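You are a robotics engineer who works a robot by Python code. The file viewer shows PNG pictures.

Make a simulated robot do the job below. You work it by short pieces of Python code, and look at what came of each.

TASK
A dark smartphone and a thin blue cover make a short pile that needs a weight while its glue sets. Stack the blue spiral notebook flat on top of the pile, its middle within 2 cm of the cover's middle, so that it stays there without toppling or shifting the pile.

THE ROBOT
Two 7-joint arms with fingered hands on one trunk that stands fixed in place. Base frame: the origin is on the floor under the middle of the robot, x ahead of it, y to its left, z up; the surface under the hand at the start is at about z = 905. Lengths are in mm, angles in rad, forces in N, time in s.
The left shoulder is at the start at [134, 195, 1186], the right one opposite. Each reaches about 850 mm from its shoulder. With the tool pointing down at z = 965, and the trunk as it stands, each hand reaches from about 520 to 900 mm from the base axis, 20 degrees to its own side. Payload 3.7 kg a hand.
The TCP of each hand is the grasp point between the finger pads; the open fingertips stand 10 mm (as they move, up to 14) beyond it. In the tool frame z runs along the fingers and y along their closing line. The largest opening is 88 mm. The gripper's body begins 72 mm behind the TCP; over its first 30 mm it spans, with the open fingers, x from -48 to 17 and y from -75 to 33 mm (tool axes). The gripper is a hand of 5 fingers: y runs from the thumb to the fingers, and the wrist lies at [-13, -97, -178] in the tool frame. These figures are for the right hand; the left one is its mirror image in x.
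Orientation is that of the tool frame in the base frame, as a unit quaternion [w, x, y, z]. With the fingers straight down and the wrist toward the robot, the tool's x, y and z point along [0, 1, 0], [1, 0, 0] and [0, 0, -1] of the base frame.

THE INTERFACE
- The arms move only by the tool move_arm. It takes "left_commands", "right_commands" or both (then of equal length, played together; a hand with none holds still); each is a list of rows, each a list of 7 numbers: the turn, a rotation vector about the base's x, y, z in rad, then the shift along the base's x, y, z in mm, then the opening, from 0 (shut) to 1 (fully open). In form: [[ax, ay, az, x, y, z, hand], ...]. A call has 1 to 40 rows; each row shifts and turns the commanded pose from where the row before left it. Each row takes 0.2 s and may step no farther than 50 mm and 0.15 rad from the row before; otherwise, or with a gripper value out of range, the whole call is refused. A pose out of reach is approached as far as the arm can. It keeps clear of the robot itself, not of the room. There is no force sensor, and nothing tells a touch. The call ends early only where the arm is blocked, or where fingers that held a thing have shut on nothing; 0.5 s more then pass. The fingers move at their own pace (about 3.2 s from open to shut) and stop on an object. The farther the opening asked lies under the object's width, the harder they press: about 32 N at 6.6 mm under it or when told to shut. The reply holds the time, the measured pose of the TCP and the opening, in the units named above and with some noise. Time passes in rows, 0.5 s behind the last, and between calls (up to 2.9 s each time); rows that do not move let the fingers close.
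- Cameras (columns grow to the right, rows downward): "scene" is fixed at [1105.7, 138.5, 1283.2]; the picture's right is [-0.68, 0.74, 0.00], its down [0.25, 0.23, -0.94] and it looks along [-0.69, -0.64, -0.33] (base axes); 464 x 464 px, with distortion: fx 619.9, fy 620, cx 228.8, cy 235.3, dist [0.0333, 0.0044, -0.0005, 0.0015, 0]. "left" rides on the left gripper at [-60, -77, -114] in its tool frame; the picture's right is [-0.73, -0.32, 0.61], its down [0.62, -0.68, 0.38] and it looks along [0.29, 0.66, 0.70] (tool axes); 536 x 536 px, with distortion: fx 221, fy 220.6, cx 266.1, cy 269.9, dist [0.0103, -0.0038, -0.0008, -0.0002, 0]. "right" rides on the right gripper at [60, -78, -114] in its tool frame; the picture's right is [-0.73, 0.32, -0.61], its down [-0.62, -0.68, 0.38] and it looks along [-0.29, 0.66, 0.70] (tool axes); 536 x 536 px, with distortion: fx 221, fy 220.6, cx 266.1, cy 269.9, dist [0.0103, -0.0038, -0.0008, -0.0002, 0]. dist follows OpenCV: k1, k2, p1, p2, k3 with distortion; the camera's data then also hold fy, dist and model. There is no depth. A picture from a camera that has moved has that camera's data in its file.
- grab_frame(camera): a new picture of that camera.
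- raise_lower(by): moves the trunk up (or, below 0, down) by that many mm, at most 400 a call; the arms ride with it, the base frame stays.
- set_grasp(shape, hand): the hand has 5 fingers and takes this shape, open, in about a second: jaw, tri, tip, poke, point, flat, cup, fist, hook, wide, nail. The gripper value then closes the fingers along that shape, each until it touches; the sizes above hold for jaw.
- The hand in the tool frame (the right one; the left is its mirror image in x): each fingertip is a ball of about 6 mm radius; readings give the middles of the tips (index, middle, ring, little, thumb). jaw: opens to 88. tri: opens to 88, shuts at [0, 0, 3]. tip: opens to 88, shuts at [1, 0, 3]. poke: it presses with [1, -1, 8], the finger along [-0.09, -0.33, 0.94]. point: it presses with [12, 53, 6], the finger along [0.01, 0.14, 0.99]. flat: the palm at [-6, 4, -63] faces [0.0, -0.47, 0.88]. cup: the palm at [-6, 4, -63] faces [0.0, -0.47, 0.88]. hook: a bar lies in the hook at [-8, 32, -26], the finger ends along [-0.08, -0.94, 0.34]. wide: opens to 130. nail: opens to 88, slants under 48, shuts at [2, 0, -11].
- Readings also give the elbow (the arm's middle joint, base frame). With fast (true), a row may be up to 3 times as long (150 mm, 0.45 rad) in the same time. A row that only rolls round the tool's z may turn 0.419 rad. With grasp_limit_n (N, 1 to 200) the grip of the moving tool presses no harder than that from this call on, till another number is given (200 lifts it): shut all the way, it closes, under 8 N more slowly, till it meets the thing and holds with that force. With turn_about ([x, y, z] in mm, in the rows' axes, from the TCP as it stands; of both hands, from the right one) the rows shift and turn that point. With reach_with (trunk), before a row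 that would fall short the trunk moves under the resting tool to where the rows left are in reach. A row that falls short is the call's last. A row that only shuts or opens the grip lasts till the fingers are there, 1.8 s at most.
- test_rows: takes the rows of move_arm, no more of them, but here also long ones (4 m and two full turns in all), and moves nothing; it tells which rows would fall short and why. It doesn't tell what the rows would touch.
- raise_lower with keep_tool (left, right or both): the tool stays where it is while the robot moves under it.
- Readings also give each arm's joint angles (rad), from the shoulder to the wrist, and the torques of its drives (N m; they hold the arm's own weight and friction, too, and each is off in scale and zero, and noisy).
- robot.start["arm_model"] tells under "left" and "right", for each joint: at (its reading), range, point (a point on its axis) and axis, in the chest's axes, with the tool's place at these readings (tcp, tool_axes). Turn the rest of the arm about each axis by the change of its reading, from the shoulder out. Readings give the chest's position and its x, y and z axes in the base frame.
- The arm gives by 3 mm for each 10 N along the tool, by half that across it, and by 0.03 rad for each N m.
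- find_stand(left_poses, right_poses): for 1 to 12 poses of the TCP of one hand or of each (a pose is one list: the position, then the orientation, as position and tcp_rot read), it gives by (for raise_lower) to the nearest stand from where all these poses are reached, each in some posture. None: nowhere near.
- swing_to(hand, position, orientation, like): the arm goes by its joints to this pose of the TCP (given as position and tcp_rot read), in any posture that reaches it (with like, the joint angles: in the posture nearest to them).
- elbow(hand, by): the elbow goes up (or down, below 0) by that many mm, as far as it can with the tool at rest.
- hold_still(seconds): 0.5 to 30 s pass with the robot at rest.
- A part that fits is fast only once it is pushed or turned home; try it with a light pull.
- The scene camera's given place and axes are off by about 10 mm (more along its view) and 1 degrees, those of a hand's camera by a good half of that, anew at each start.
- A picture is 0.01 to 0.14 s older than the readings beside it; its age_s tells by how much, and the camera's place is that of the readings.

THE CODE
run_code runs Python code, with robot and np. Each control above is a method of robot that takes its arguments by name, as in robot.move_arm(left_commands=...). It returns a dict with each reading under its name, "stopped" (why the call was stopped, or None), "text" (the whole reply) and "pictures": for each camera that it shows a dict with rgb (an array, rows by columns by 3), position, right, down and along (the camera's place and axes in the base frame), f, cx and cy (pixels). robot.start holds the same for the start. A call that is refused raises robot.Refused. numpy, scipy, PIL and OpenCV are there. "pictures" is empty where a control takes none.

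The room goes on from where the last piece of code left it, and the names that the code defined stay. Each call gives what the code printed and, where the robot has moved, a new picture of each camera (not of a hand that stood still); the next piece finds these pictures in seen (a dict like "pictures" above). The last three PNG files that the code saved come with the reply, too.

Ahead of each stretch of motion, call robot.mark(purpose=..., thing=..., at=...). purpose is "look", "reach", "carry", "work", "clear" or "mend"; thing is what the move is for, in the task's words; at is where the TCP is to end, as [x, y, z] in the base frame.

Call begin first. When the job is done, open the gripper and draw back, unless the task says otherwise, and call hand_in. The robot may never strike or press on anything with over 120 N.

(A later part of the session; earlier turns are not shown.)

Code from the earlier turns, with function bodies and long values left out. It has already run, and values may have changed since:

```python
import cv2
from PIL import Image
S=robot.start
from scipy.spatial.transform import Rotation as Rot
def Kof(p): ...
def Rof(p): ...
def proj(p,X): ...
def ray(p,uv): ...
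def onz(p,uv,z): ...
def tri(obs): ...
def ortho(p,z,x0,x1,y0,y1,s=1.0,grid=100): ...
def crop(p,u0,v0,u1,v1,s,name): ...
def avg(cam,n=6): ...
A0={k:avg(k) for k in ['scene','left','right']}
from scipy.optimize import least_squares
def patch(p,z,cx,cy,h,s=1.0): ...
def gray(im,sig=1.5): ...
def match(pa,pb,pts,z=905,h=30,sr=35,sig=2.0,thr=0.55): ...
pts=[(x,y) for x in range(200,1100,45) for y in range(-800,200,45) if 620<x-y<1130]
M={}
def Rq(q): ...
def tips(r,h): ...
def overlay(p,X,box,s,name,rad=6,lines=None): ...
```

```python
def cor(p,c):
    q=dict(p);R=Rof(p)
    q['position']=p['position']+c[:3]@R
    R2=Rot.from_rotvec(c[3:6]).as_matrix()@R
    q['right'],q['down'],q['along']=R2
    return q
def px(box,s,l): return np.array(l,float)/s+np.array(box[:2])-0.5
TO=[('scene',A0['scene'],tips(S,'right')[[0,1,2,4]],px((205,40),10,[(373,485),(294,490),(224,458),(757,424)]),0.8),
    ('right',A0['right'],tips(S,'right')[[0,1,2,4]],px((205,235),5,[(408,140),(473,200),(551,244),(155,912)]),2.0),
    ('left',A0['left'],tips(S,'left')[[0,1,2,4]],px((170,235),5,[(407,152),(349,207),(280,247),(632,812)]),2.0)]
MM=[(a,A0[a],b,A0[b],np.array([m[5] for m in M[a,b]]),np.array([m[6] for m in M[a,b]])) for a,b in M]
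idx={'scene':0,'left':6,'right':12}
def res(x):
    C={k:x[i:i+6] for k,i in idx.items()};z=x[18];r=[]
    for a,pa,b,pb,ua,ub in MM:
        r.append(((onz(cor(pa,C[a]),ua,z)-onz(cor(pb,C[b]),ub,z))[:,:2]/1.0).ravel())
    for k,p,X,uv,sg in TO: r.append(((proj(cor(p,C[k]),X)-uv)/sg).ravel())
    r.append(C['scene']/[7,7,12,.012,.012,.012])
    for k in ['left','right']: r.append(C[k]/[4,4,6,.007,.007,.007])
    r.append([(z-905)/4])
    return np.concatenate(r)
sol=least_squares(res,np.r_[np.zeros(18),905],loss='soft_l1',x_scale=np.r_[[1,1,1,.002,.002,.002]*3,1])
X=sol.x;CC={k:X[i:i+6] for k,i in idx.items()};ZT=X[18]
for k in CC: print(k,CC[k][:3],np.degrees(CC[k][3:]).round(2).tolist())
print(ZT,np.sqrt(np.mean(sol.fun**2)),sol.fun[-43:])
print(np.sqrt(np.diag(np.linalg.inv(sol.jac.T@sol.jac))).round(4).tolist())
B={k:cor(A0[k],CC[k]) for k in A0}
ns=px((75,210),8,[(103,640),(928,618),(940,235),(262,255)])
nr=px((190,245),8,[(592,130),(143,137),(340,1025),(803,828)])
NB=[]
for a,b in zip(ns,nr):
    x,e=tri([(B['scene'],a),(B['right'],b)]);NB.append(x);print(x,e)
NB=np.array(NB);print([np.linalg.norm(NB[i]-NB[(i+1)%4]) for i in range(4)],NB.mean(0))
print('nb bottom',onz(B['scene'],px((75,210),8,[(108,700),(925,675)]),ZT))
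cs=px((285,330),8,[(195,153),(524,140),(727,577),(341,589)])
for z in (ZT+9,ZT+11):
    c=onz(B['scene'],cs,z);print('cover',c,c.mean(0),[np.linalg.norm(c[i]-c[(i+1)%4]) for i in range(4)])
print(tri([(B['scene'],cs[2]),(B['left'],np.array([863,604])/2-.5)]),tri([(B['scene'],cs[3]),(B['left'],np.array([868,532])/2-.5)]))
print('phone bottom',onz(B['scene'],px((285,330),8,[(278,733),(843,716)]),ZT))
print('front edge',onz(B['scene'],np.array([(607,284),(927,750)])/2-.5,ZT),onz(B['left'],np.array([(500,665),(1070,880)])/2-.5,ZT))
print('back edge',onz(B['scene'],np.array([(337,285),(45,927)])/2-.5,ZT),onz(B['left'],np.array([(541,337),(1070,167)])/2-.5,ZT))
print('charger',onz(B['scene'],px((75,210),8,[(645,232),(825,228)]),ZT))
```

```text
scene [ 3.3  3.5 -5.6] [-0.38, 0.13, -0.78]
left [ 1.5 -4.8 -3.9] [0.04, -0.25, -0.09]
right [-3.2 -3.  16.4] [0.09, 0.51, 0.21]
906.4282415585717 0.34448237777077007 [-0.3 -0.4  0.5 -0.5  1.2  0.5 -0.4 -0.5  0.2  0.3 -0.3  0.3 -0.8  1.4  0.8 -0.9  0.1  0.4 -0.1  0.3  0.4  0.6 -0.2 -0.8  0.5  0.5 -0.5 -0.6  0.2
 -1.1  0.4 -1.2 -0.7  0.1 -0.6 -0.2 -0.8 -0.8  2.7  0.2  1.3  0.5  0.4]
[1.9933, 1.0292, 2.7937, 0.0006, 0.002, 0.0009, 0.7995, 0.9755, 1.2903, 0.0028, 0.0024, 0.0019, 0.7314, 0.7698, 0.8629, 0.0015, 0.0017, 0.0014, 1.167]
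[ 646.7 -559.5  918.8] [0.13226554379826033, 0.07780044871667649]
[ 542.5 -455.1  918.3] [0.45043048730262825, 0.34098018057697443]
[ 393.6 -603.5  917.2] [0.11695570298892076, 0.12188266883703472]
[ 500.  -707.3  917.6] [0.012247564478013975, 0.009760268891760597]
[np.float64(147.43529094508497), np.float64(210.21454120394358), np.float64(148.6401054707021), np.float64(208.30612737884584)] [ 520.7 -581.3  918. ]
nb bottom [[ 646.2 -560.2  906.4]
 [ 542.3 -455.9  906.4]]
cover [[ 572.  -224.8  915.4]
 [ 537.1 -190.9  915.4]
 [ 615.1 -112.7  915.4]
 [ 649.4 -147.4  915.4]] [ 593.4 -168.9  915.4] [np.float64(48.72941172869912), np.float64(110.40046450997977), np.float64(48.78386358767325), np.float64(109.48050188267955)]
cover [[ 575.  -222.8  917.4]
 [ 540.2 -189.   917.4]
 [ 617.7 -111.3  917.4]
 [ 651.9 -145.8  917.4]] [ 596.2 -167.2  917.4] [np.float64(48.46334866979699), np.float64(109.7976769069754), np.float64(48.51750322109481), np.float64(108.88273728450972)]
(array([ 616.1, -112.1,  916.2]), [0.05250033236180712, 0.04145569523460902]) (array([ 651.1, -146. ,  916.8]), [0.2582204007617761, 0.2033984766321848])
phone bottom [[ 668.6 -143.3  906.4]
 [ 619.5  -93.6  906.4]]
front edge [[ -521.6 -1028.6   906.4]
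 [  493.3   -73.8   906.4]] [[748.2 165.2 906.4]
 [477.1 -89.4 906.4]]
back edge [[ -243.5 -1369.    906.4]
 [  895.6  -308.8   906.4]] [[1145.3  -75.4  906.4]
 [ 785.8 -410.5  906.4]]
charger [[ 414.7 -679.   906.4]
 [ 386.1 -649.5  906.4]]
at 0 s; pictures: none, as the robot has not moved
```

```python
U=np.array([1,1,0])/2**.5;N=np.array([1,-1,0])/2**.5;Z=np.array([0,0,1.])
def un(X): return np.array(X)@np.array([U,N,Z]).T
def xyz(u,n,z): return u*U+n*N+z*Z
# wall corner (vertical line) from left and right cameras
dl=ray(B['left'],np.array([(2,256),(170,352),(345,455)])/2-.5);dr=ray(B['right'],np.array([(298,2),(288,56)])/2-.5)
al=np.arctan2(dl[:,1],dl[:,0]);ar=np.arctan2(dr[:,1],dr[:,0]);print(np.degrees(al),np.degrees(ar))
a,b=al.mean(),ar.mean()
t=np.linalg.solve(np.array([[np.cos(a),-np.cos(b)],[np.sin(a),-np.sin(b)]]),(B['right']['position']-B['left']['position'])[:2])
W=B['left']['position'][:2]+t[0]*np.array([np.cos(a),np.sin(a)]);nc=np.array([np.sin(np.radians(43.1)),-np.cos(np.radians(43.1))])
print('wall corner',W,W@nc,'back edge',np.array([895.6,-308.8])@nc)
print(un(NB),un(NB.mean(0)))
def qof(R):
    q=Rot.from_matrix(R).as_quat();return [q[3],q[0],q[1],q[2]]
def Rtool(ydir,tilt,roll=0):
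    y=np.array(ydir,float);z=-Z
    y2=y*np.cos(tilt)+z*np.sin(tilt); z2=z*np.cos(tilt)-y*np.sin(tilt)
    R=np.c_[np.cross(y2,z2),y2,z2]
    return R@Rot.from_rotvec([0,roll,0]).as_matrix()
MID={'right':np.array([-9,49.6,3.]),'left':np.array([9,49.6,3.])}
def pose_tip(h,tip,R): return np.array(tip)-R@MID[h],R
def row(p0,p1,g=1.0): return list(Rot.from_matrix(p1[1]@p0[1].T).as_rotvec())+list(p1[0]-p0[0])+[g]
def cur(r,h): return np.array(r[h+'_position']),Rq(r[h+'_tcp_rot'])
def grip(c,yaw,half,z,tilt):
    a=np.array([np.cos(yaw),np.sin(yaw),0]);c=np.array([c[0],c[1],z])
    return pose_tip('left',c+a*half,Rtool(a,tilt,-0.05)),pose_tip('right',c-a*half,Rtool(-a,tilt,0.05))
Rd=Rtool(N,np.radians(5),0.05)
print((np.array(S['right_fingertips'])@Rd.T)[:,2])
for (uc,ncn,tl) in [(40,545,35),(-43,545,35)]:
    tl=np.radians(tl)
    r_=[cur(S,'right'),pose_tip('right',xyz(-43,868,970),Rd),pose_tip('right',xyz(-43,868,914),Rd),pose_tip('right',xyz(uc,ncn+80,914),Rd),pose_tip('right',xyz(uc,ncn+85,960),Rd)]
    l_=[cur(S,'left')]*5
    for g in [grip(xyz(uc,ncn,0),np.pi/4,125,960,tl),grip(xyz(uc,ncn,0),np.pi/4,111,914,tl),grip(xyz(uc,ncn,0),np.pi/4,107,940,tl),grip(xyz(302,539.5,0),np.pi/4,107,940,tl),grip(xyz(302,539.5,0),np.pi/4,107,924,tl),grip(xyz(302,539.5,0),np.pi/4,130,924,tl)]:
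        l_.append(g[0]);r_.append(g[1])
    o=robot.test_rows(left_commands=[row(a,b) for a,b in zip(l_,l_[1:])],right_commands=[row(a,b) for a,b in zip(r_,r_[1:])])
    print(o['text'])
    print(robot.find_stand(left_poses=[list(p)+qof(R) for p,R in l_[1:]],right_poses=[list(p)+qof(R) for p,R in r_[1:]])['text'])
```

```text
[27.  26.9 27.2] [33.2 33.2]
wall corner [1895.5  629.7] 835.3434398646717 back edge 837.4141027290121
[[  61.7  852.9  918.8]
 [  61.8  705.4  918.3]
 [-148.4  705.   917.2]
 [-146.6  853.7  917.6]] [-42.9 779.3 918. ]
[-6.  -8.1 -6.1  9.7  3.2]
left hand would fall short: row 5, 6, 7 (row 5: joint 2 at its end (1 is at the shoulder); short by 3.0 mm and 0.0 rad; another posture of the arm reaches the last pose; with reach_with the robot looks for a place from which the rows are in reach)
right hand would fall short: row 8, 9, 10 (row 8: joint 6, 7 at its end (1 is at the shoulder); short by 180.0 mm and 0.0 rad; another posture of the arm reaches the last pose; with reach_with the robot looks for a place from which the rows are in reach)
left fingertips at the last pose, as now bent (base frame): [[697.0, -86.0, 926.0], [687.0, -76.0, 924.0], [678.0, -65.0, 926.0], [674.0, -50.0, 940.0], [637.0, -139.0, 983.0]]
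right fingertips at the last pose, as now bent (base frame): [[513.0, -270.0, 925.0], [503.0, -260.0, 923.0], [492.0, -251.0, 925.0], [477.0, -246.0, 939.0], [566.0, -209.0, 983.0]]
by: None
left hand would fall short: row 5, 6, 7, 8 (row 5: joint 2 at its end (1 is at the shoulder); short by 78.0 mm and 0.175 rad; another posture of the arm reaches the last pose; with reach_with the robot looks for a place from which the rows are in reach)
right hand would fall short: row 8, 9, 10 (row 8: joint 6, 7 at its end (1 is at the shoulder); short by 181.0 mm and 0.0 rad; another posture of the arm reaches the last pose; with reach_with the robot looks for a place from which the rows are in reach)
left fingertips at the last pose, as now bent (base frame): [[697.0, -86.0, 926.0], [687.0, -76.0, 924.0], [678.0, -65.0, 926.0], [674.0, -50.0, 940.0], [637.0, -139.0, 983.0]]
right fingertips at the last pose, as now bent (base frame): [[513.0, -270.0, 925.0], [503.0, -260.0, 923.0], [492.0, -251.0, 925.0], [477.0, -246.0, 939.0], [566.0, -209.0, 983.0]]
by: None
at 0 s; pictures: scene
```

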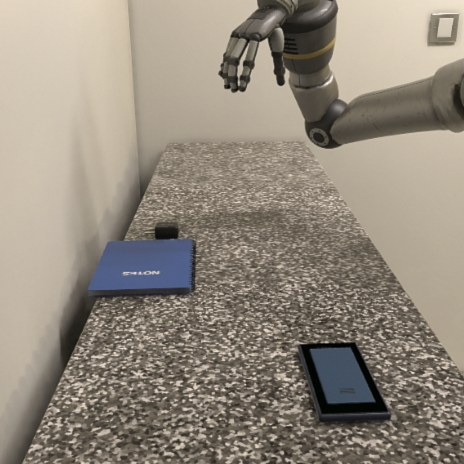

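```python
for seg in [[(787,790),(750,1070)],[(573,695),(475,1070)],[(620,800),(1070,1003)],[(503,770),(420,1070)]]:
    q=onz(B['left'],np.array(seg)/2-.5,0);d=q[1]-q[0];print('tile dir',np.degrees(np.arctan2(d[1],d[0]))%90)
d=ray(B['scene'],np.array([(256,2),(268,200),(280,390)])/2-.5);print('far corner az',np.degrees(np.arctan2(d[:,1],d[:,0])),un(B['scene']['position']),un([W[0],W[1],0]))
IDX={'right':np.array([5.2,49.3,2.]),'left':np.array([-5.2,49.3,2.])};THB=np.array([0,-50,1.])
def side(h,c,yaw,half,z,lean,I=None,T=None):
    I=IDX[h] if I is None else I;T=THB if T is None else T
    a=np.array([np.cos(yaw),np.sin(yaw),0]);f=np.array([a[1],-a[0],0]);s=1 if h=='left' else -1
    e=(I-T)/np.linalg.norm(I-T);zt=np.array([0,0,1.]);zt=zt-e*(e@zt);zt/=np.linalg.norm(zt)
    zb=-Z*np.cos(lean)-s*a*np.sin(lean)
    R=np.c_[np.cross(f,zb),f,zb]@np.c_[np.cross(e,zt),e,zt].T
    return np.array([c[0],c[1],z])+s*a*half-R@((I+T)/2),R
for (uc,ncn,ln,yw) in [(-43,545,20,45),(0,570,20,45),(30,590,20,45),(30,590,0,45),(-43,570,30,45),(30,590,20,70)]:
    ln=np.radians(ln);yw=np.radians(yw)
    r_=[cur(S,'right'),pose_tip('right',xyz(-43,868,970),Rd),pose_tip('right',xyz(-43,868,914),Rd),pose_tip('right',xyz(uc,ncn+80,914),Rd),pose_tip('right',xyz(uc,ncn+85,950),Rd)]
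    l_=[cur(S,'left')]*5
    for g in [(xyz(uc,ncn,0),np.pi/4,125,950,ln),(xyz(uc,ncn,0),np.pi/4,111,914,ln),(xyz(uc,ncn,0),np.pi/4,107,940,ln),(xyz(302,539.5,0),yw,107,940,ln),(xyz(302,539.5,0),yw,107,924,ln),(xyz(302,539.5,0),yw,130,924,ln)]:
        l_.append(side('left',*g));r_.append(side('right',*g))
    o=robot.test_rows(left_commands=[row(a,b) for a,b in zip(l_,l_[1:])],right_commands=[row(a,b) for a,b in zip(r_,r_[1:])])
    print(uc,ncn,np.degrees([ln,yw]),'\n'.join(l for l in o['text'].split('\n') if 'fingertips' not in l))
print(o.keys())
```

```text
tile dir 44.63993352694547
tile dir 44.61590169349779
tile dir 46.590205978738084
tile dir 45.58712805761701
far corner az [-128.9 -128.8 -128.8] [ 886.4  680.8 1281.7] [1785.6  895.     0. ]
-43 545 [20. 45.] right hand would fall short: row 8, 9, 10 (row 8: joint 4 at its end (1 is at the shoulder); short by 284.0 mm and 0.0 rad; another posture of the arm reaches the last pose; with reach_with the robot looks for a place from which the rows are in reach)
0 570 [20. 45.] right hand would fall short: row 8, 9, 10 (row 8: joint 4 at its end (1 is at the shoulder); short by 240.0 mm and 0.0 rad; another posture of the arm reaches the last pose; with reach_with the robot looks for a place from which the rows are in reach)
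30 590 [20. 45.] right hand would fall short: row 8 (row 8: joint 4 at its end (1 is at the shoulder); short by 185.0 mm and 0.0 rad; another posture of the arm reaches the last pose; with reach_with the robot looks for a place from which the rows are in reach)
30 590 [ 0. 45.] every row is in reach
-43 570 [30. 45.] right hand would fall short: row 8, 9, 10 (row 8: joint 4 at its end (1 is at the shoulder); short by 211.0 mm and 0.0 rad; another posture of the arm reaches the last pose; with reach_with the robot looks for a place from which the rows are in reach)
30 590 [20. 70.] every row is in reach
dict_keys(['stopped', 'text', 'every row is in reach', 'left fingertips at the last pose, as now bent (base frame)', 'right fingertips at the last pose, as now bent (base frame)', 'pictures'])
at 0 s; pictures: scene
```

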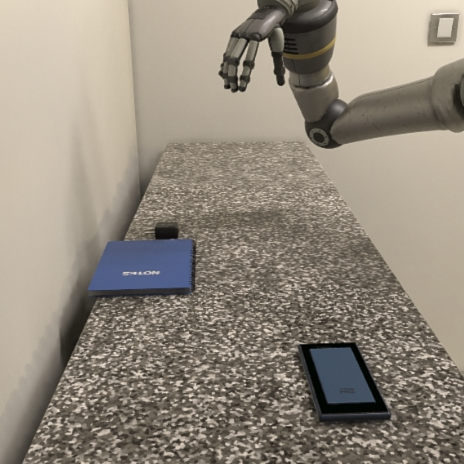

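```python
AM=S['arm_model'];CP=np.array(S['chest position']);CA=np.array(S['chest axes']).T
def fk(h,q,CP=CP,CA=CA):
    m=AM[h];R=np.eye(3);t=np.zeros(3);pts=[];axs=[]
    for i in range(7):
        p=np.array(m['point'][i]);a=np.array(m['axis'][i])
        pts.append(CP+CA@(R@p+t));axs.append(CA@R@a)
        Ri=Rot.from_rotvec(a*(q[i]-m['at'][i])).as_matrix()
        t=t+R@(p-Ri@p);R=R@Ri
    return CP+CA@(R@np.array(m['tcp'])+t),CA@R@np.array(m['tool_axes']).T,np.array(pts),np.array(axs)
def jac(h,q,**k):
    p,R,pts,axs=fk(h,q,**k);return np.r_[np.cross(axs,p-pts).T/1000,axs.T],p,R,pts
def ik(h,pose,q0,it=60):
    q=np.array(q0,float);lo,hi=np.array(AM[h]['range']).T
    for i in range(it):
        J,p,R,pts=jac(h,q)
        e=np.r_[(pose[0]-p)/1000,Rot.from_matrix(pose[1]@R.T).as_rotvec()]
        Ji=J.T@np.linalg.inv(J@J.T+1e-5*np.eye(6))
        g=np.exp(-(q-lo)/0.15)-np.exp(-(hi-q)/0.15);g=np.clip(g,-1,1)*0.25*(i<it-5)
        dq=Ji@e+(np.eye(7)-Ji@J)@g
        q+=dq*min(1,0.2/np.abs(dq).max())
    mg=np.minimum(q-lo,hi-q)
    return q,mg,np.linalg.norm(e[:3])*1000,pts[3]
print(fk('right',S['right_joint angles'])[0],fk('left',S['left_joint angles'])[0])
ln=np.radians(12)
for (uc,ncn,yw) in [(-43,560,45),(-43,590,45),(0,590,45),(40,590,45),(40,620,45),(100,590,45),(200,570,45),(302,539.5,45)]:
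    s=f'{uc} {ncn} {yw}: '
    for h in ['left','right']:
        q,mg,e,el=ik(h,side(h,xyz(uc,ncn,0),np.radians(yw),109,930,ln),S[h+'_joint angles'])
        s+=f'{h} j{mg.argmin()+1} m={mg.min():.2f} e={e:.1f} elbow={el} q={np.round(q,2).tolist()}| '
    print(s)
```

```text
[ 350.2 -484.1 1187.8] [ 607.4   -1.6 1132.1]
-43 560 45: left j2 m=0.08 e=0.0 elbow=[ 424.2   61.6 1087.5] q=[1.52, -0.32, -1.54, 1.42, 0.77, -1.15, 1.14]| right j4 m=0.12 e=0.0 elbow=[ -51.7 -340.   950.2] q=[-0.42, 0.37, 1.2, 2.4, 0.88, -1.48, 0.48]| 
-43 590 45: left j2 m=0.01 e=0.0 elbow=[ 418.3   41.2 1101.5] q=[1.56, -0.39, -1.56, 1.25, 0.84, -1.07, 1.08]| right j4 m=0.20 e=0.0 elbow=[ -33.  -363.8  952.2] q=[-0.38, 0.45, 1.17, 2.31, 0.86, -1.47, 0.5]| 
0 590 45: left j2 m=0.11 e=0.0 elbow=[ 430.8   70.5 1095.9] q=[1.56, -0.29, -1.52, 1.3, 0.86, -1.07, 1.01]| right j4 m=0.13 e=0.0 elbow=[ -23.8 -378.6  957. ] q=[-0.37, 0.51, 1.04, 2.38, 0.78, -1.48, 0.65]| 
40 590 45: left j2 m=0.19 e=0.0 elbow=[ 437.3   95.8 1086.6] q=[1.53, -0.21, -1.47, 1.32, 0.87, -1.07, 0.92]| right j4 m=0.09 e=0.0 elbow=[ -10.1 -399.5  965.9] q=[-0.36, 0.59, 0.92, 2.43, 0.7, -1.49, 0.82]| 
40 620 45: left j2 m=0.10 e=0.0 elbow=[ 433.3   69.8 1105.6] q=[1.59, -0.3, -1.51, 1.14, 0.97, -0.98, 0.85]| right j4 m=0.19 e=0.0 elbow=[   9.6 -416.2  970. ] q=[-0.31, 0.66, 0.89, 2.33, 0.71, -1.47, 0.81]| 
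100 590 45: left j2 m=0.29 e=0.0 elbow=[ 441.5  128.5 1073. ] q=[1.48, -0.11, -1.37, 1.33, 0.89, -1.08, 0.76]| right j4 m=0.06 e=0.0 elbow=[  25.1 -442.2  990.9] q=[-0.33, 0.78, 0.69, 2.46, 0.6, -1.51, 1.1]| 
200 570 45: left j2 m=0.46 e=0.0 elbow=[ 440.4  186.7 1052.1] q=[1.41, 0.06, -1.2, 1.36, 0.94, -1.12, 0.51]| right j4 m=0.04 e=0.0 elbow=[ 141.5 -515.6 1094.9] q=[0.03, 1.31, 0.02, 2.48, 0.56, -1.53, 1.76]| 
302 539.5 45: left j2 m=0.61 e=0.0 elbow=[ 434.6  239.9 1046.2] q=[1.37, 0.21, -1.06, 1.34, 1.05, -1.14, 0.26]| right j4 m=0.13 e=0.0 elbow=[ 328.  -454.7 1266.7] q=[-0.78, 2.19, 0.65, 2.39, 0.76, -1.34, 2.51]|
at 0 s; pictures: none, as the robot has not moved
```

```python
from scipy.interpolate import CubicSpline,PchipInterpolator
R0=np.array([[0,1,0],[1,0,0],[0,0,-1.]])
CMD={h:(np.array(S[h+'_position']),R0.copy()) for h in ['left','right']}
def ease(t): return 0.5-0.5*np.cos(np.pi*np.clip(t,0,1))
def bez(P,t):
    P=[np.array(p,float) for p in P]
    while len(P)>1: P=[a*(1-t)+b*t for a,b in zip(P,P[1:])]
    return P[0]
def path(p0,p1,n,via=()):
    rv=Rot.from_matrix(p1[1]@p0[1].T).as_rotvec();out=[]
    for i in range(1,n+1):
        s=ease(i/n);out.append((bez([p0[0],*via,p1[0]],s),Rot.from_rotvec(rv*s).as_matrix()@p0[1]))
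    return out
def mkrows(**P):
    return {h+'_commands':[[float(v) for v in row(a,b)] for a,b in zip([CMD[h]]+L[:-1],L)] for h,L in P.items()}
def test(**P):
    o=robot.test_rows(**mkrows(**P));t='\n'.join(l for l in o['text'].split('\n') if 'fingertips' not in l);print(t);return 'every row is in reach' in t
LOG=[]
def rep(r,hs):
    print('t',r['t'],'stopped',r['stopped'],'chest',r['chest position'])
    for h in hs:
        p,R=cur(r,h)
        print(h,'UNZ',un(p),'err',un(p-CMD[h][0]),'rot err mrad',un(Rot.from_matrix(R@CMD[h][1].T).as_rotvec())*1000,'elbow',un(r[h+'_elbow']))
        print('  q',r[h+'_joint angles'],'tau',r[h+'_joint torques'])
        print('  tips tool',r[h+'_fingertips']);print('  tips UNZ',un(tips(r,h)).round(1).tolist())
def go(**P):
    r=robot.move_arm(**mkrows(**P))
    for h in P: CMD[h]=P[h][-1]
    LOG.append(r);rep(r,P.keys())
    if r['stopped']: print(r['text'])
    return r
Rd=Rtool(N,np.radians(3.7),0.05)
tgt=pose_tip('right',xyz(-68,860,950),Rd)
Pr=path(CMD['right'],tgt,14,[tgt[0]+70*Z-15*N])
if test(right=Pr):
    robot.mark(purpose='reach',thing='blue spiral notebook',at=[float(v) for v in pose_tip('right',xyz(-68,863,914),Rd)[0]])
    r=go(right=Pr)
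```

```text
every row is in reach
t 3.2 stopped None chest [115.2, 0.7, 1192.2]
right UNZ [-59.9 809.3 957.6] err [-0.7 -1.4  1. ] rot err mrad [4.6 2.6 2.9] elbow [-265.4  480.4 1168.1]
  q [-0.374, 1.511, 0.574, 1.562, 1.124, -1.045, 0.887] tau [7.04, 12.69, 7.84, 0.15, -0.16, 0.35, 0.06]
  tips tool [[5.3, 49.5, 2.0], [-8.8, 49.9, 3.3], [-22.9, 48.9, 0.7], [-36.9, 47.7, -15.8], [-0.3, -49.6, 1.1]]
  tips UNZ [[-54.3, 858.5, 952.5], [-68.4, 858.8, 950.4], [-82.6, 858.0, 952.3], [-97.4, 857.9, 968.1], [-60.3, 759.7, 959.9]]
at 3 s; pictures: scene, right
```

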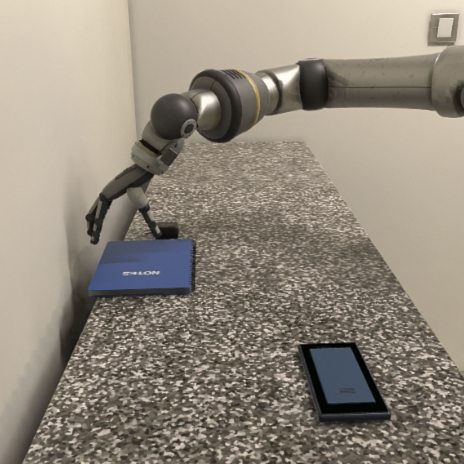

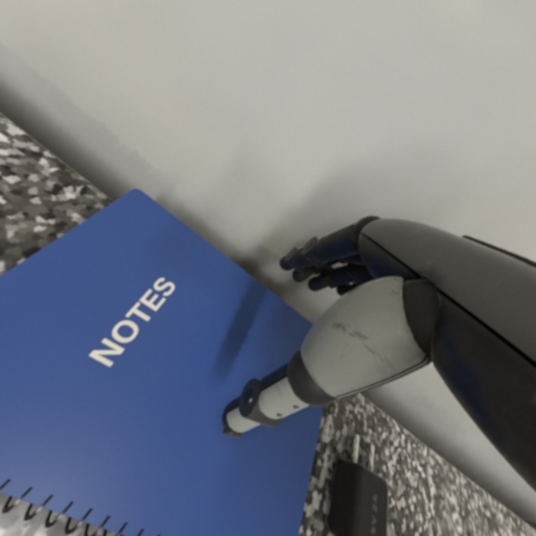

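```python
A1={k:avg(k,4) for k in ['scene','right']};r1=r
B1={k:cor(A1[k],CC[k]) for k in A1}
def dens(Q,n=12): return np.concatenate([np.linspace(Q[i],Q[(i+1)%len(Q)],n,endpoint=False) for i in range(len(Q))])
overlay(B1['scene'],tips(r,'right'),(70,180,210,305),7,'a.png',lines=[NB])
overlay(B1['right'],np.r_[tips(r,'right'),NB],(0,0,536,536),2,'b.png',lines=[dens(NB)])
print(un(onz(B1['right'],[(137,188),(220,251),(305,319),(5,272),(303,530),(325,410)],918)))
print(un(tri([(B1['right'],np.array([137,187.5])),(B['scene'],ns[0])])[0]))
m=match(B1['right'],B['right'],[xyz(u,n,0)[:2] for u,n in [(130,790),(170,800),(220,800),(280,800),(-280,790),(-330,800)]],z=ZT,h=20,sr=10,thr=0.4)
for t in m: print(np.round(t[:5],2).tolist())
m=match(B1['right'],B['scene'],[xyz(u,n,0)[:2] for u,n in [(130,790),(170,800),(220,800),(280,800)]],z=ZT,h=20,sr=10,thr=0.4)
for t in m: print(np.round(t[:5],2).tolist())
```

```text
[[  60.3  852.   918. ]
 [ -11.5  853.2  918. ]
 [-106.5  851.6  918. ]
 [  61.5  767.4  918. ]
 [-150.6  728.8  918. ]
 [-149.6  795.   918. ]]
[ 60.6 852.7 918. ]
[360.62, -756.6, -0.83, -1.32, 0.84]
[332.34, -799.03, -0.95, -1.79, 0.97]
at 3 s; pictures: a.png, b.png
```

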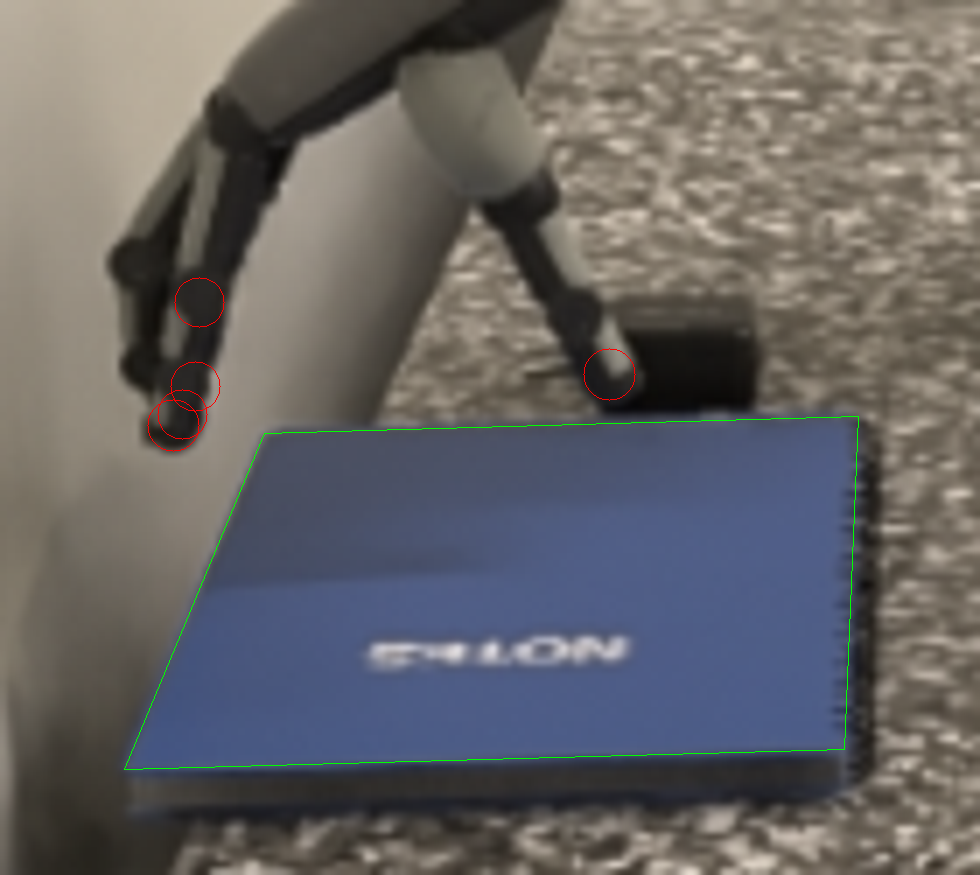

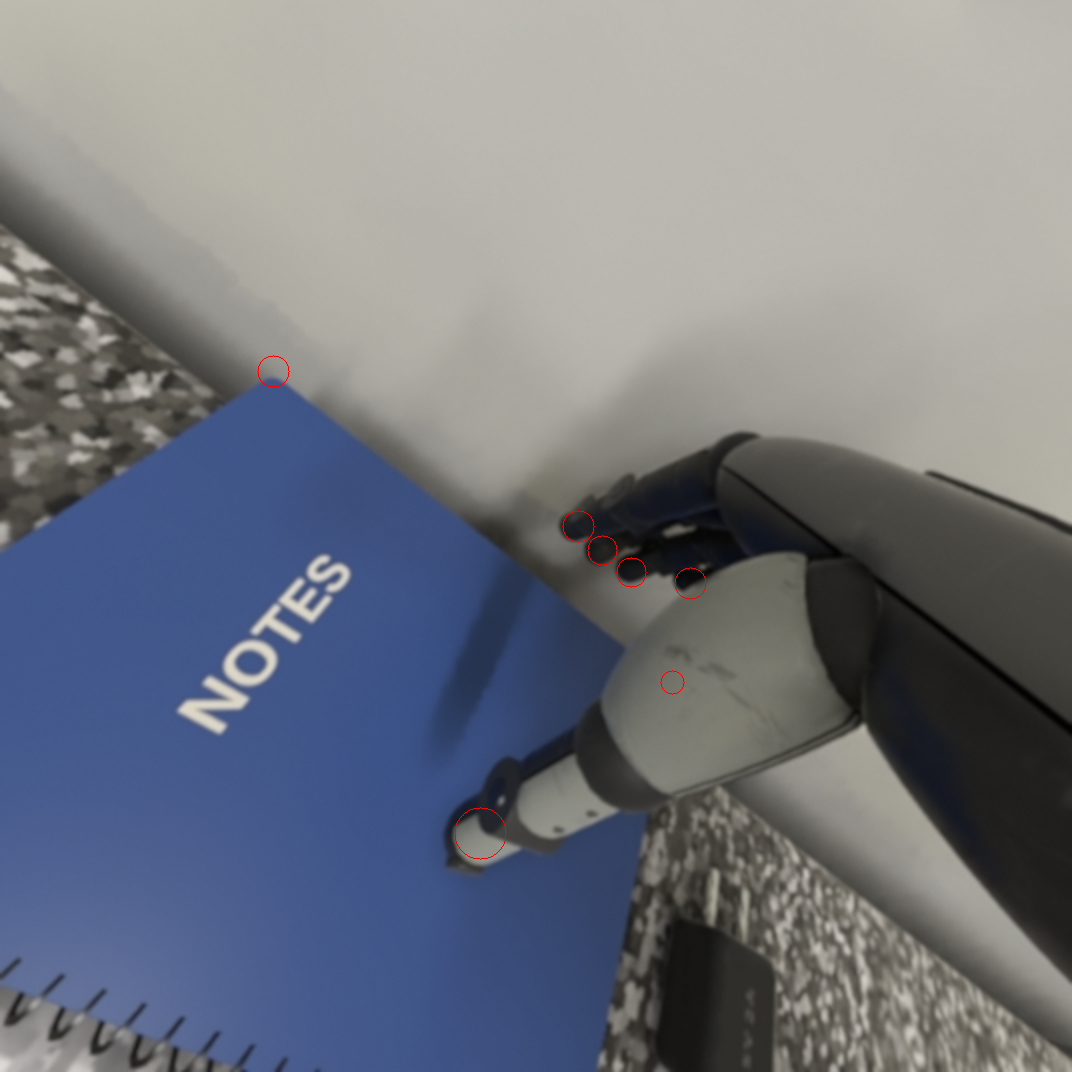

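```python
tgt=pose_tip('right',xyz(-68,864,913.8),Rd)
r=go(right=path(CMD['right'],tgt,6,[tgt[0]+20*Z+1*N]))
gl=side('left',xyz(35,615,0),np.pi/4,111,914,np.radians(12))
robot.mark(purpose='reach',thing='blue spiral notebook',at=[float(v) for v in gl[0]])
r=robot.set_grasp(shape='tip',hand='left');rep(r,['left','right'])
A2={k:avg(k,3) for k in ['scene','right']}
B2={k:cor(A2[k],CC[k]) for k in A2}
overlay(B2['scene'],tips(r,'right'),(70,180,210,305),7,'a.png',lines=[NB])
```

```text
t 4.8 stopped None chest [115.0, 0.8, 1192.3]
right UNZ [-59.3 814.2 921. ] err [-0.1 -0.6  0.6] rot err mrad [4.5 2.7 5.5] elbow [-257.8  491.3 1178. ]
  q [-0.436, 1.574, 0.471, 1.517, 1.148, -0.892, 0.949] tau [6.91, 11.86, 6.62, -0.5, -0.07, 0.09, 0.06]
  tips tool [[5.3, 49.5, 2.0], [-8.8, 49.9, 3.3], [-22.9, 48.9, 0.7], [-36.9, 47.7, -15.8], [-0.3, -49.6, 1.1]]
  tips UNZ [[-53.6, 863.4, 915.9], [-67.6, 863.7, 913.8], [-81.8, 862.9, 915.7], [-96.7, 862.9, 931.5], [-59.8, 764.6, 923.3]]
t 5.7 stopped None chest [115.1, 0.8, 1192.3]
left UNZ [ 426.7  430.4 1131.3] err [-0.  -0.1 -0.1] rot err mrad [-0. -2.  0.] elbow [ 506.2  138.2 1131.5]
  q [1.634, 0.258, -0.918, 1.836, 0.771, -2.009, 1.103] tau [16.5, -0.35, 5.25, 1.18, -0.39, 0.26, 0.05]
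  tips tool [[-1.1, 50.0, 2.5], [6.1, -3.0, -38.4], [20.6, -6.7, -42.8], [29.8, -7.7, -47.2], [-0.2, -50.4, 1.0]]
  tips UNZ [[461.3, 466.5, 1128.7], [429.0, 424.0, 1169.7], [436.7, 411.1, 1174.1], [442.5, 403.9, 1178.5], [391.0, 394.9, 1130.4]]
right UNZ [-59.3 814.  920.7] err [-0.1 -0.7  0.3] rot err mrad [7.1 1.6 5.6] elbow [-259.2  491.4 1181.7]
  q [-0.436, 1.576, 0.471, 1.515, 1.152, -0.892, 0.948] tau [6.98, 11.36, 6.51, -0.33, -0.09, 0.16, 0.04]
  tips tool [[5.3, 49.5, 2.0], [-8.8, 49.9, 3.3], [-22.9, 48.9, 0.7], [-36.9, 47.7, -15.8], [-1.0, -51.0, 0.3]]
  tips UNZ [[-53.6, 863.2, 915.4], [-67.6, 863.6, 913.4], [-81.8, 862.8, 915.3], [-96.6, 862.8, 931.1], [-60.5, 763.1, 924.0]]
at 6 s; pictures: scene, right, a.png
```

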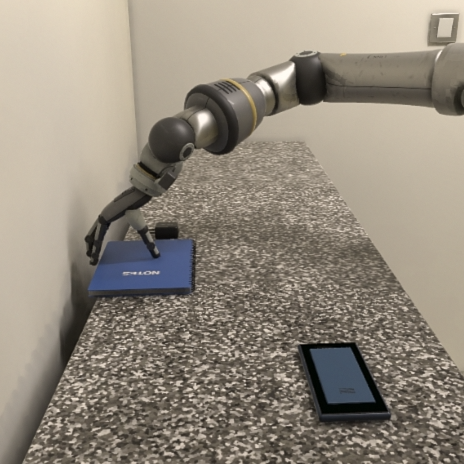

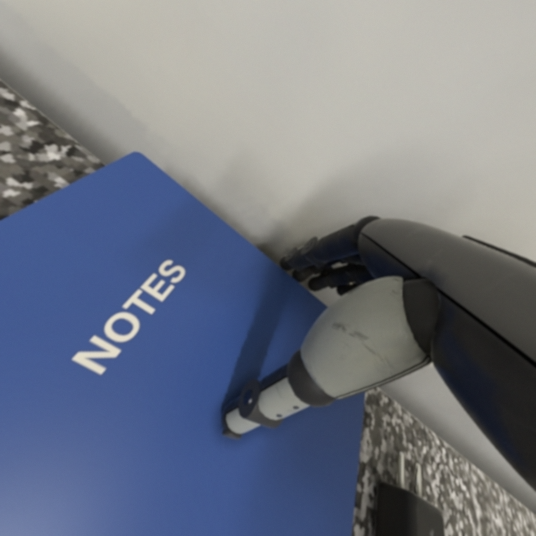

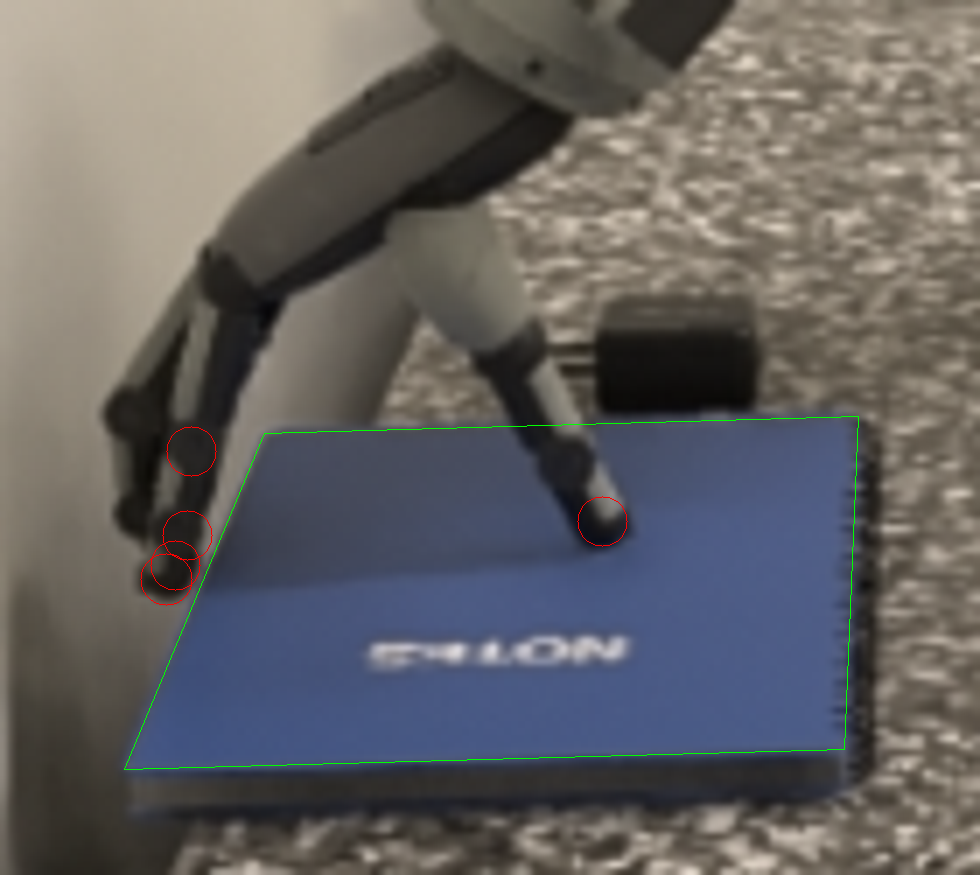

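```python
IDX['left']=np.array([-1.0,49.8,2.5]);IDX['right']=np.array([1.0,49.8,2.5])
LN=np.radians(12)
tgt=pose_tip('right',xyz(-68+78,864-166,914),Rd)
Pr=path(CMD['right'],tgt,18)
pl=side('left',xyz(35,615,0),np.pi/4,200,990,LN)
Pl=path(CMD['left'],pl,18)
if test(left=Pl,right=Pr):
    robot.mark(purpose='work',thing='blue spiral notebook',at=[float(v) for v in tgt[0]])
    r=go(left=Pl,right=Pr)
```

```text
every row is in reach
t 9.8 stopped None chest [115.1, 0.7, 1192.2]
left UNZ [236.7 616.2 991.2] err [ 0.8  1.2 -0.4] rot err mrad [ 0.1  2.2 -0.1] elbow [ 409.8  237.  1140.5]
  q [1.703, -0.124, -1.436, 1.203, 1.171, -0.998, 0.654] tau [18.32, -2.23, 6.39, 1.3, -0.17, 0.53, 0.04]
  tips tool [[-1.1, 50.0, 2.5], [6.7, -3.2, -39.1], [22.0, -6.6, -47.5], [30.8, -7.4, -51.2], [-0.2, -50.4, 1.0]]
  tips UNZ [[235.7, 666.3, 989.6], [251.2, 612.4, 1028.0], [267.9, 608.7, 1033.1], [277.2, 607.8, 1034.9], [235.6, 565.9, 989.6]]
right UNZ [ 18.5 649.8 920.8] err [-0.3  1.1  0.2] rot err mrad [ 5.5  0.7 -0.7] elbow [-290.8  450.1 1125.6]
  q [-0.435, 1.353, 0.55, 2.199, 0.775, -1.339, 1.391] tau [4.65, 9.34, 5.46, 1.75, 0.16, 0.22, 0.09]
  tips tool [[4.9, 48.6, 2.0], [-8.8, 49.9, 3.3], [-22.7, 51.4, -0.3], [-36.9, 47.7, -15.8], [0.1, -48.2, 1.0]]
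  tips UNZ [[23.5, 698.2, 915.7], [9.9, 699.3, 913.6], [-4.2, 701.0, 916.4], [-19.2, 698.4, 931.3], [18.7, 601.7, 923.2]]
at 10 s; pictures: scene, right, left
```

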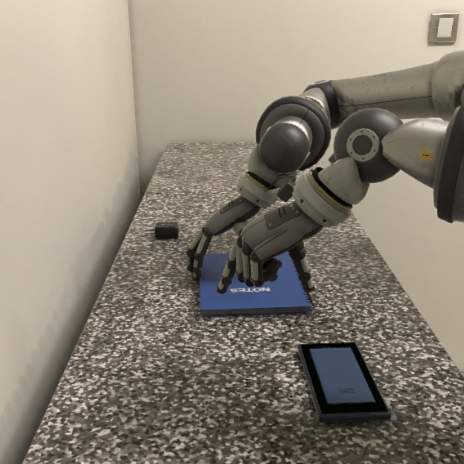

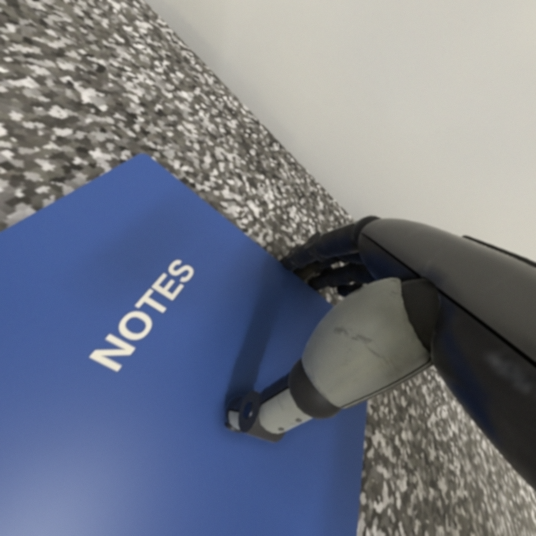

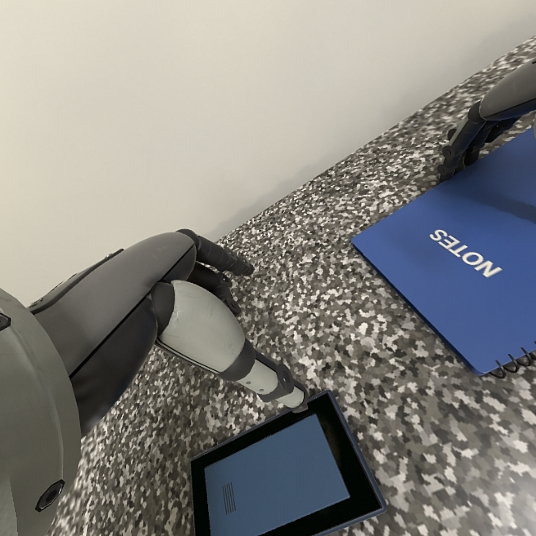

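```python
A3={k:avg(k,3) for k in ['scene','right','left']};r3=r
B3={k:cor(A3[k],CC[k]) for k in A3}
pts=[xyz(u,n,0)[:2] for u in range(-150,420,35) for n in range(430,830,35)]
for a,pa,ra,b,pb,rb in [('left',B3['left'],A3['left'],'scene',B['scene'],A0['scene']),('left',B3['left'],A3['left'],'left',B['left'],A0['left']),('right',B3['right'],A3['right'],'scene',B['scene'],A0['scene']),('left',B3['left'],A3['left'],'right',B['right'],A0['right'])]:
    m=match(pa,pb,pts,z=ZT,h=18,sr=10,sig=1.5,thr=0.7)
    print(a,b,len(m),np.mean([t[2:4] for t in m],0),np.std([t[2:4] for t in m],0))
    if m: MM.append((a,ra,b,rb,np.array([t[5] for t in m]),np.array([t[6] for t in m])))
sol=least_squares(res,X,loss='soft_l1',x_scale=np.r_[[1,1,1,.002,.002,.002]*3,1])
X=sol.x;CC={k:X[i:i+6] for k,i in idx.items()};ZT=X[18]
for k in CC: print(k,CC[k][:3],np.degrees(CC[k][3:]).round(2).tolist())
print('table',ZT,np.sqrt(np.mean(sol.fun**2)))
B3={k:cor(A3[k],CC[k]) for k in A3};B={k:cor(A0[k],CC[k]) for k in A0}
crop(A3['scene'],180,235,330,330,7,'a.png');crop(A3['left'],336,110,536,400,4,'b.png');crop(A3['left'],180,380,400,536,5,'c.png')
```

```text
left scene 38 [ 1.2 -0.5] [0.6 0.6]
left left 7 [1.5 1.1] [0.3 0.2]
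right scene 17 [ 1.8 -1.8] [1.6 0.6]
left right 38 [ 1.3 -0.4] [0.6 0.8]
scene [ 3.6  5.6 -9.4] [-0.42, 0.14, -0.77]
left [ 0.7 -4.7 -4.3] [0.2, -0.06, -0.09]
right [-3.  -3.  15.5] [0.09, 0.57, 0.22]
table 904.7423215368939 0.37282435601411434
at 12 s; pictures: a.png, b.png, c.png
```

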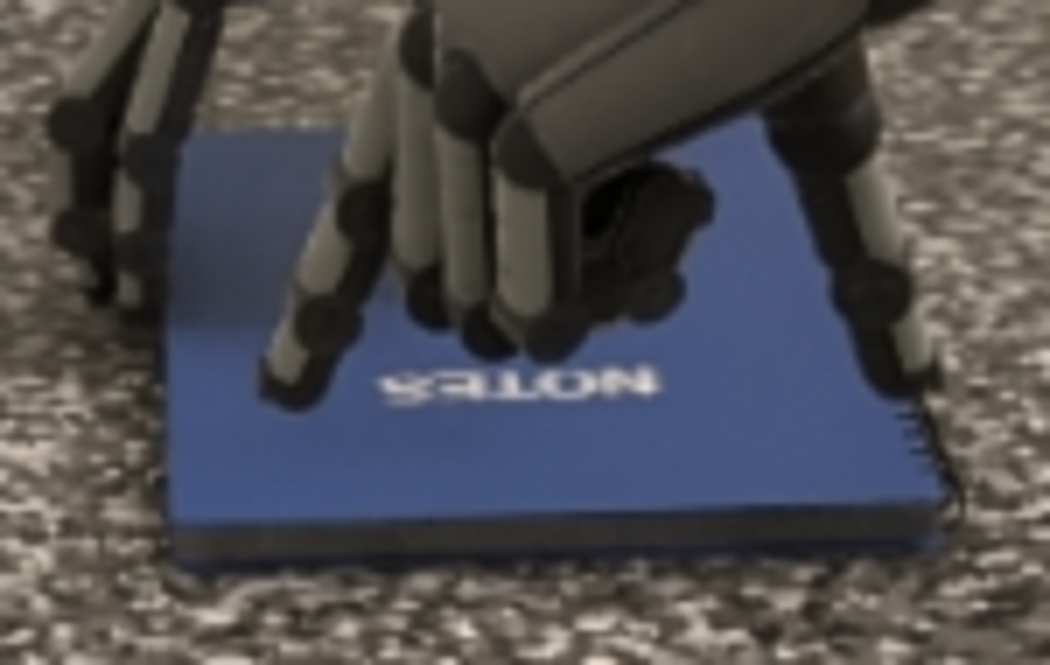

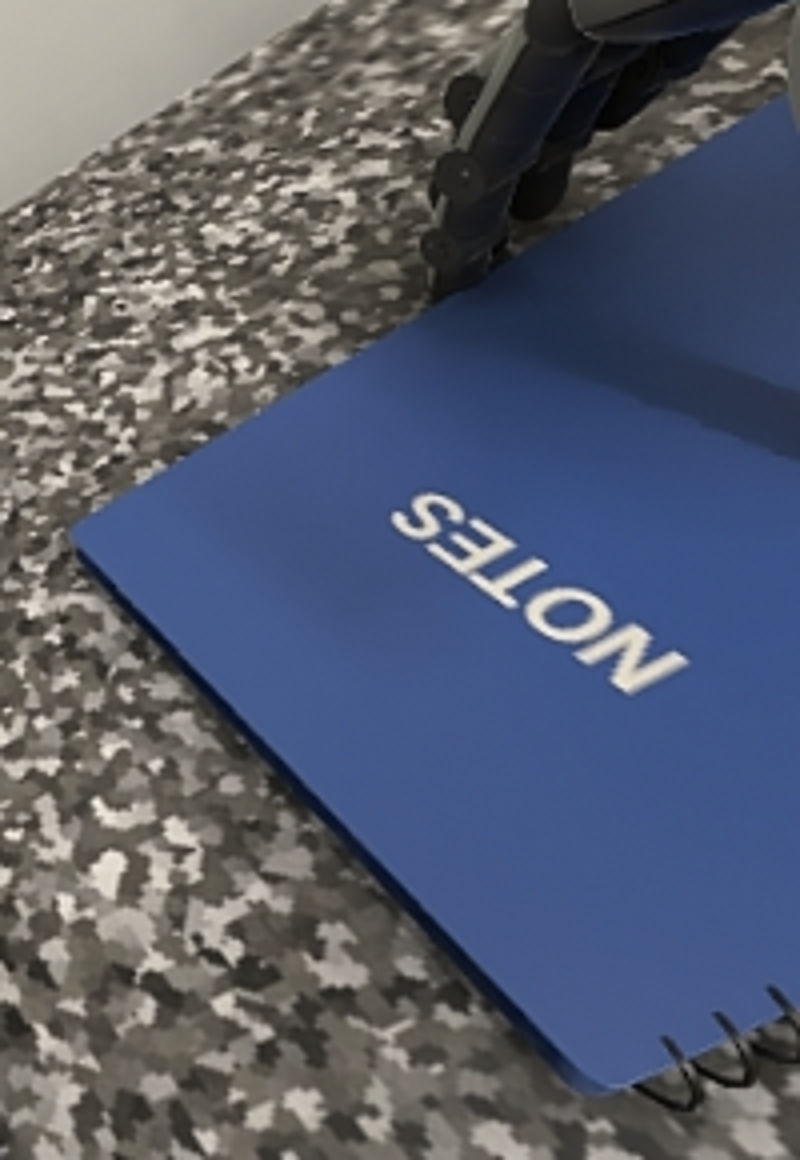

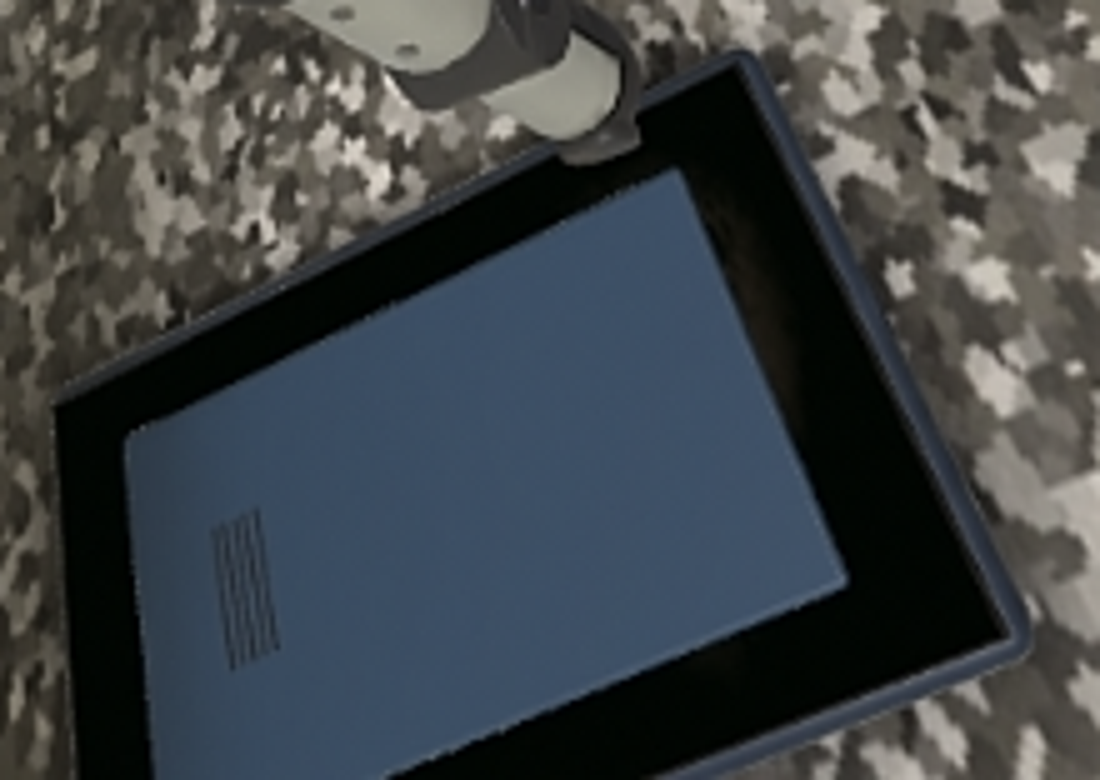

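```python
s3=px((180,235),7,[(168,527),(945,501),(186,137)]);l3=px((336,110),4,[(69,529),(604,1099)])
c0,e=tri([(B3['scene'],s3[0]),(B3['left'],l3[0]),(B3['right'],np.array([144.5,152.5]))]);print(un(c0),e)
c1,e=tri([(B3['scene'],s3[1]),(B3['left'],l3[1])]);print(un(c1),e)
print(un(onz(B3['scene'],s3,917)),un(onz(B3['left'],px((336,110),4,[(69,529),(604,1099),(785,97)]),917)),un(onz(B3['right'],[(144.5,152.5),(2,231),(325,301),(366,410),(357,530)],917)))
cl=px((180,380),5,[(680,166),(851,583),(124,437)])
for i,l in zip([0,1,3],cl):
    x,e=tri([(B['scene'],cs[i]),(B3['left'],l)]);print('cover',un(x),e)
COV=onz(B['scene'],cs,914.7);print(un(COV),un(COV.mean(0)))
```

```text
[137.9 687.6 916.6] [1.1328823271130866, 1.306238790673313, 4.935328352039173]
[139.  537.1 916.3] [0.18278984957723968, 0.5041088144571082]
[[141.2 686.5 917. ]
 [140.3 537.6 917. ]
 [-67.5 681.1 917. ]] [[138.2 685.5 917. ]
 [139.3 536.9 917. ]
 [-48.8 685.  917. ]] [[138.2 691.  917. ]
 [138.5 613.9 917. ]
 [-15.7 690.8 917. ]
 [-71.8 637.4 917. ]
 [-72.8 580.  917. ]]
cover [249.1 563.2 914.8] [0.10686799569399923, 0.19046336137250897]
cover [249.1 514.8 915.3] [0.07813337198742297, 0.2065915395349823]
cover [358.8 563.4 914.9] [0.08534214091125081, 0.1306608899422633]
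[[248.8 563.3 914.7]
 [248.  514.5 914.7]
 [358.7 514.4 914.7]
 [358.5 563.2 914.7]] [303.5 538.8 914.7]
at 12 s; pictures: none, as the robot has not moved
```

```python
C0=xyz(33.5,613.5,0);C1=xyz(304,539,0);Y=np.pi/4
def both(c,half,z,yaw=Y): return {h:side(h,c,yaw,half,z,LN) for h in ['left','right']}
pre=both(C0,124,936)
Pr=path(CMD['right'],pre['right'],11,[CMD['right'][0]+35*Z+5*N,pre['right'][0]+22*Z])
Pl=path(CMD['left'],pre['left'],11,[pre['left'][0]+35*Z+15*U])
via=xyz(185,620,0)
rest=[both(C0,118,912.5),both(C0,104,912.5),both(C0,104,940)]+[both(bez([C0,via,C1],s),104,940) for s in (.25,.5,.75,1)]+[both(C1,104,922),both(C1,125,925),both(C1,160,1020)]
if test(left=Pl+[g['left'] for g in rest],right=Pr+[g['right'] for g in rest]):
    robot.mark(purpose='reach',thing='blue spiral notebook',at=[float(v) for v in both(C0,111,912.5)['right'][0]])
    r=go(left=Pl,right=Pr)
    r=robot.set_grasp(shape='tip',hand='right');rep(r,['left','right'])
```

```text
right hand would fall short: row 21 (row 21: joint 4 at its end (1 is at the shoulder); short by 29.0 mm and 0.0 rad; the last pose is in reach with the trunk moved by 50.0 mm; with reach_with the robot looks for a place from which the rows are in reach)
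at 14 s; pictures: scene
```

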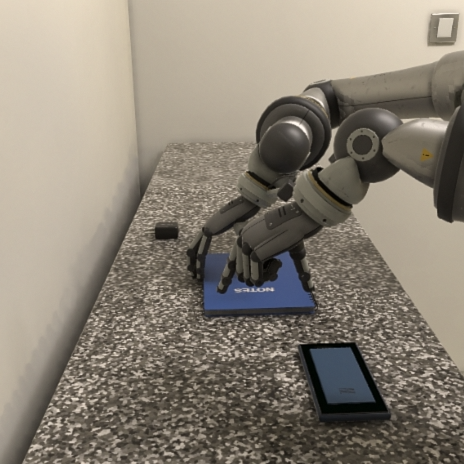

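```python
o=robot.grab_frame(camera='left');print(o['text'])
A4={k:avg(k,2) for k in ['scene','right','left']};B4={k:cor(A4[k],CC[k]) for k in A4}
for k in A4: print(k,un(A4[k]['position']),un(A3[k]['position']))
def nbq(c,z,yaw=np.pi/4):
    a=np.array([np.cos(yaw),np.sin(yaw),0]);f=np.array([a[1],-a[0],0]);c=np.array([c[0],c[1],z])
    return np.array([c+105*a+74*f,c+105*a-74*f,c-105*a-74*f,c-105*a+74*f])
overlay(B4['scene'],np.r_[tips(r3,'right'),tips(r3,'left')],(180,235,330,330),7,'a.png',lines=[nbq(C0,917)])
overlay(B4['left'],tips(r3,'right'),(336,110,536,400),4,'b.png',lines=[nbq(C0,917)])
overlay(B4['right'],np.r_[tips(r3,'right'),nbq(C0,917)],(0,100,400,536),2,'c.png')
```

```text
taken
scene [ 879.8  683.9 1283.2] [ 879.8  683.9 1283.2]
right [  74.4  579.  1041.6] [  74.7  578.9 1041.8]
left [ 200.2  536.6 1112.7] [ 200.3  536.6 1112.7]
at 17 s; pictures: a.png, b.png, c.png
```

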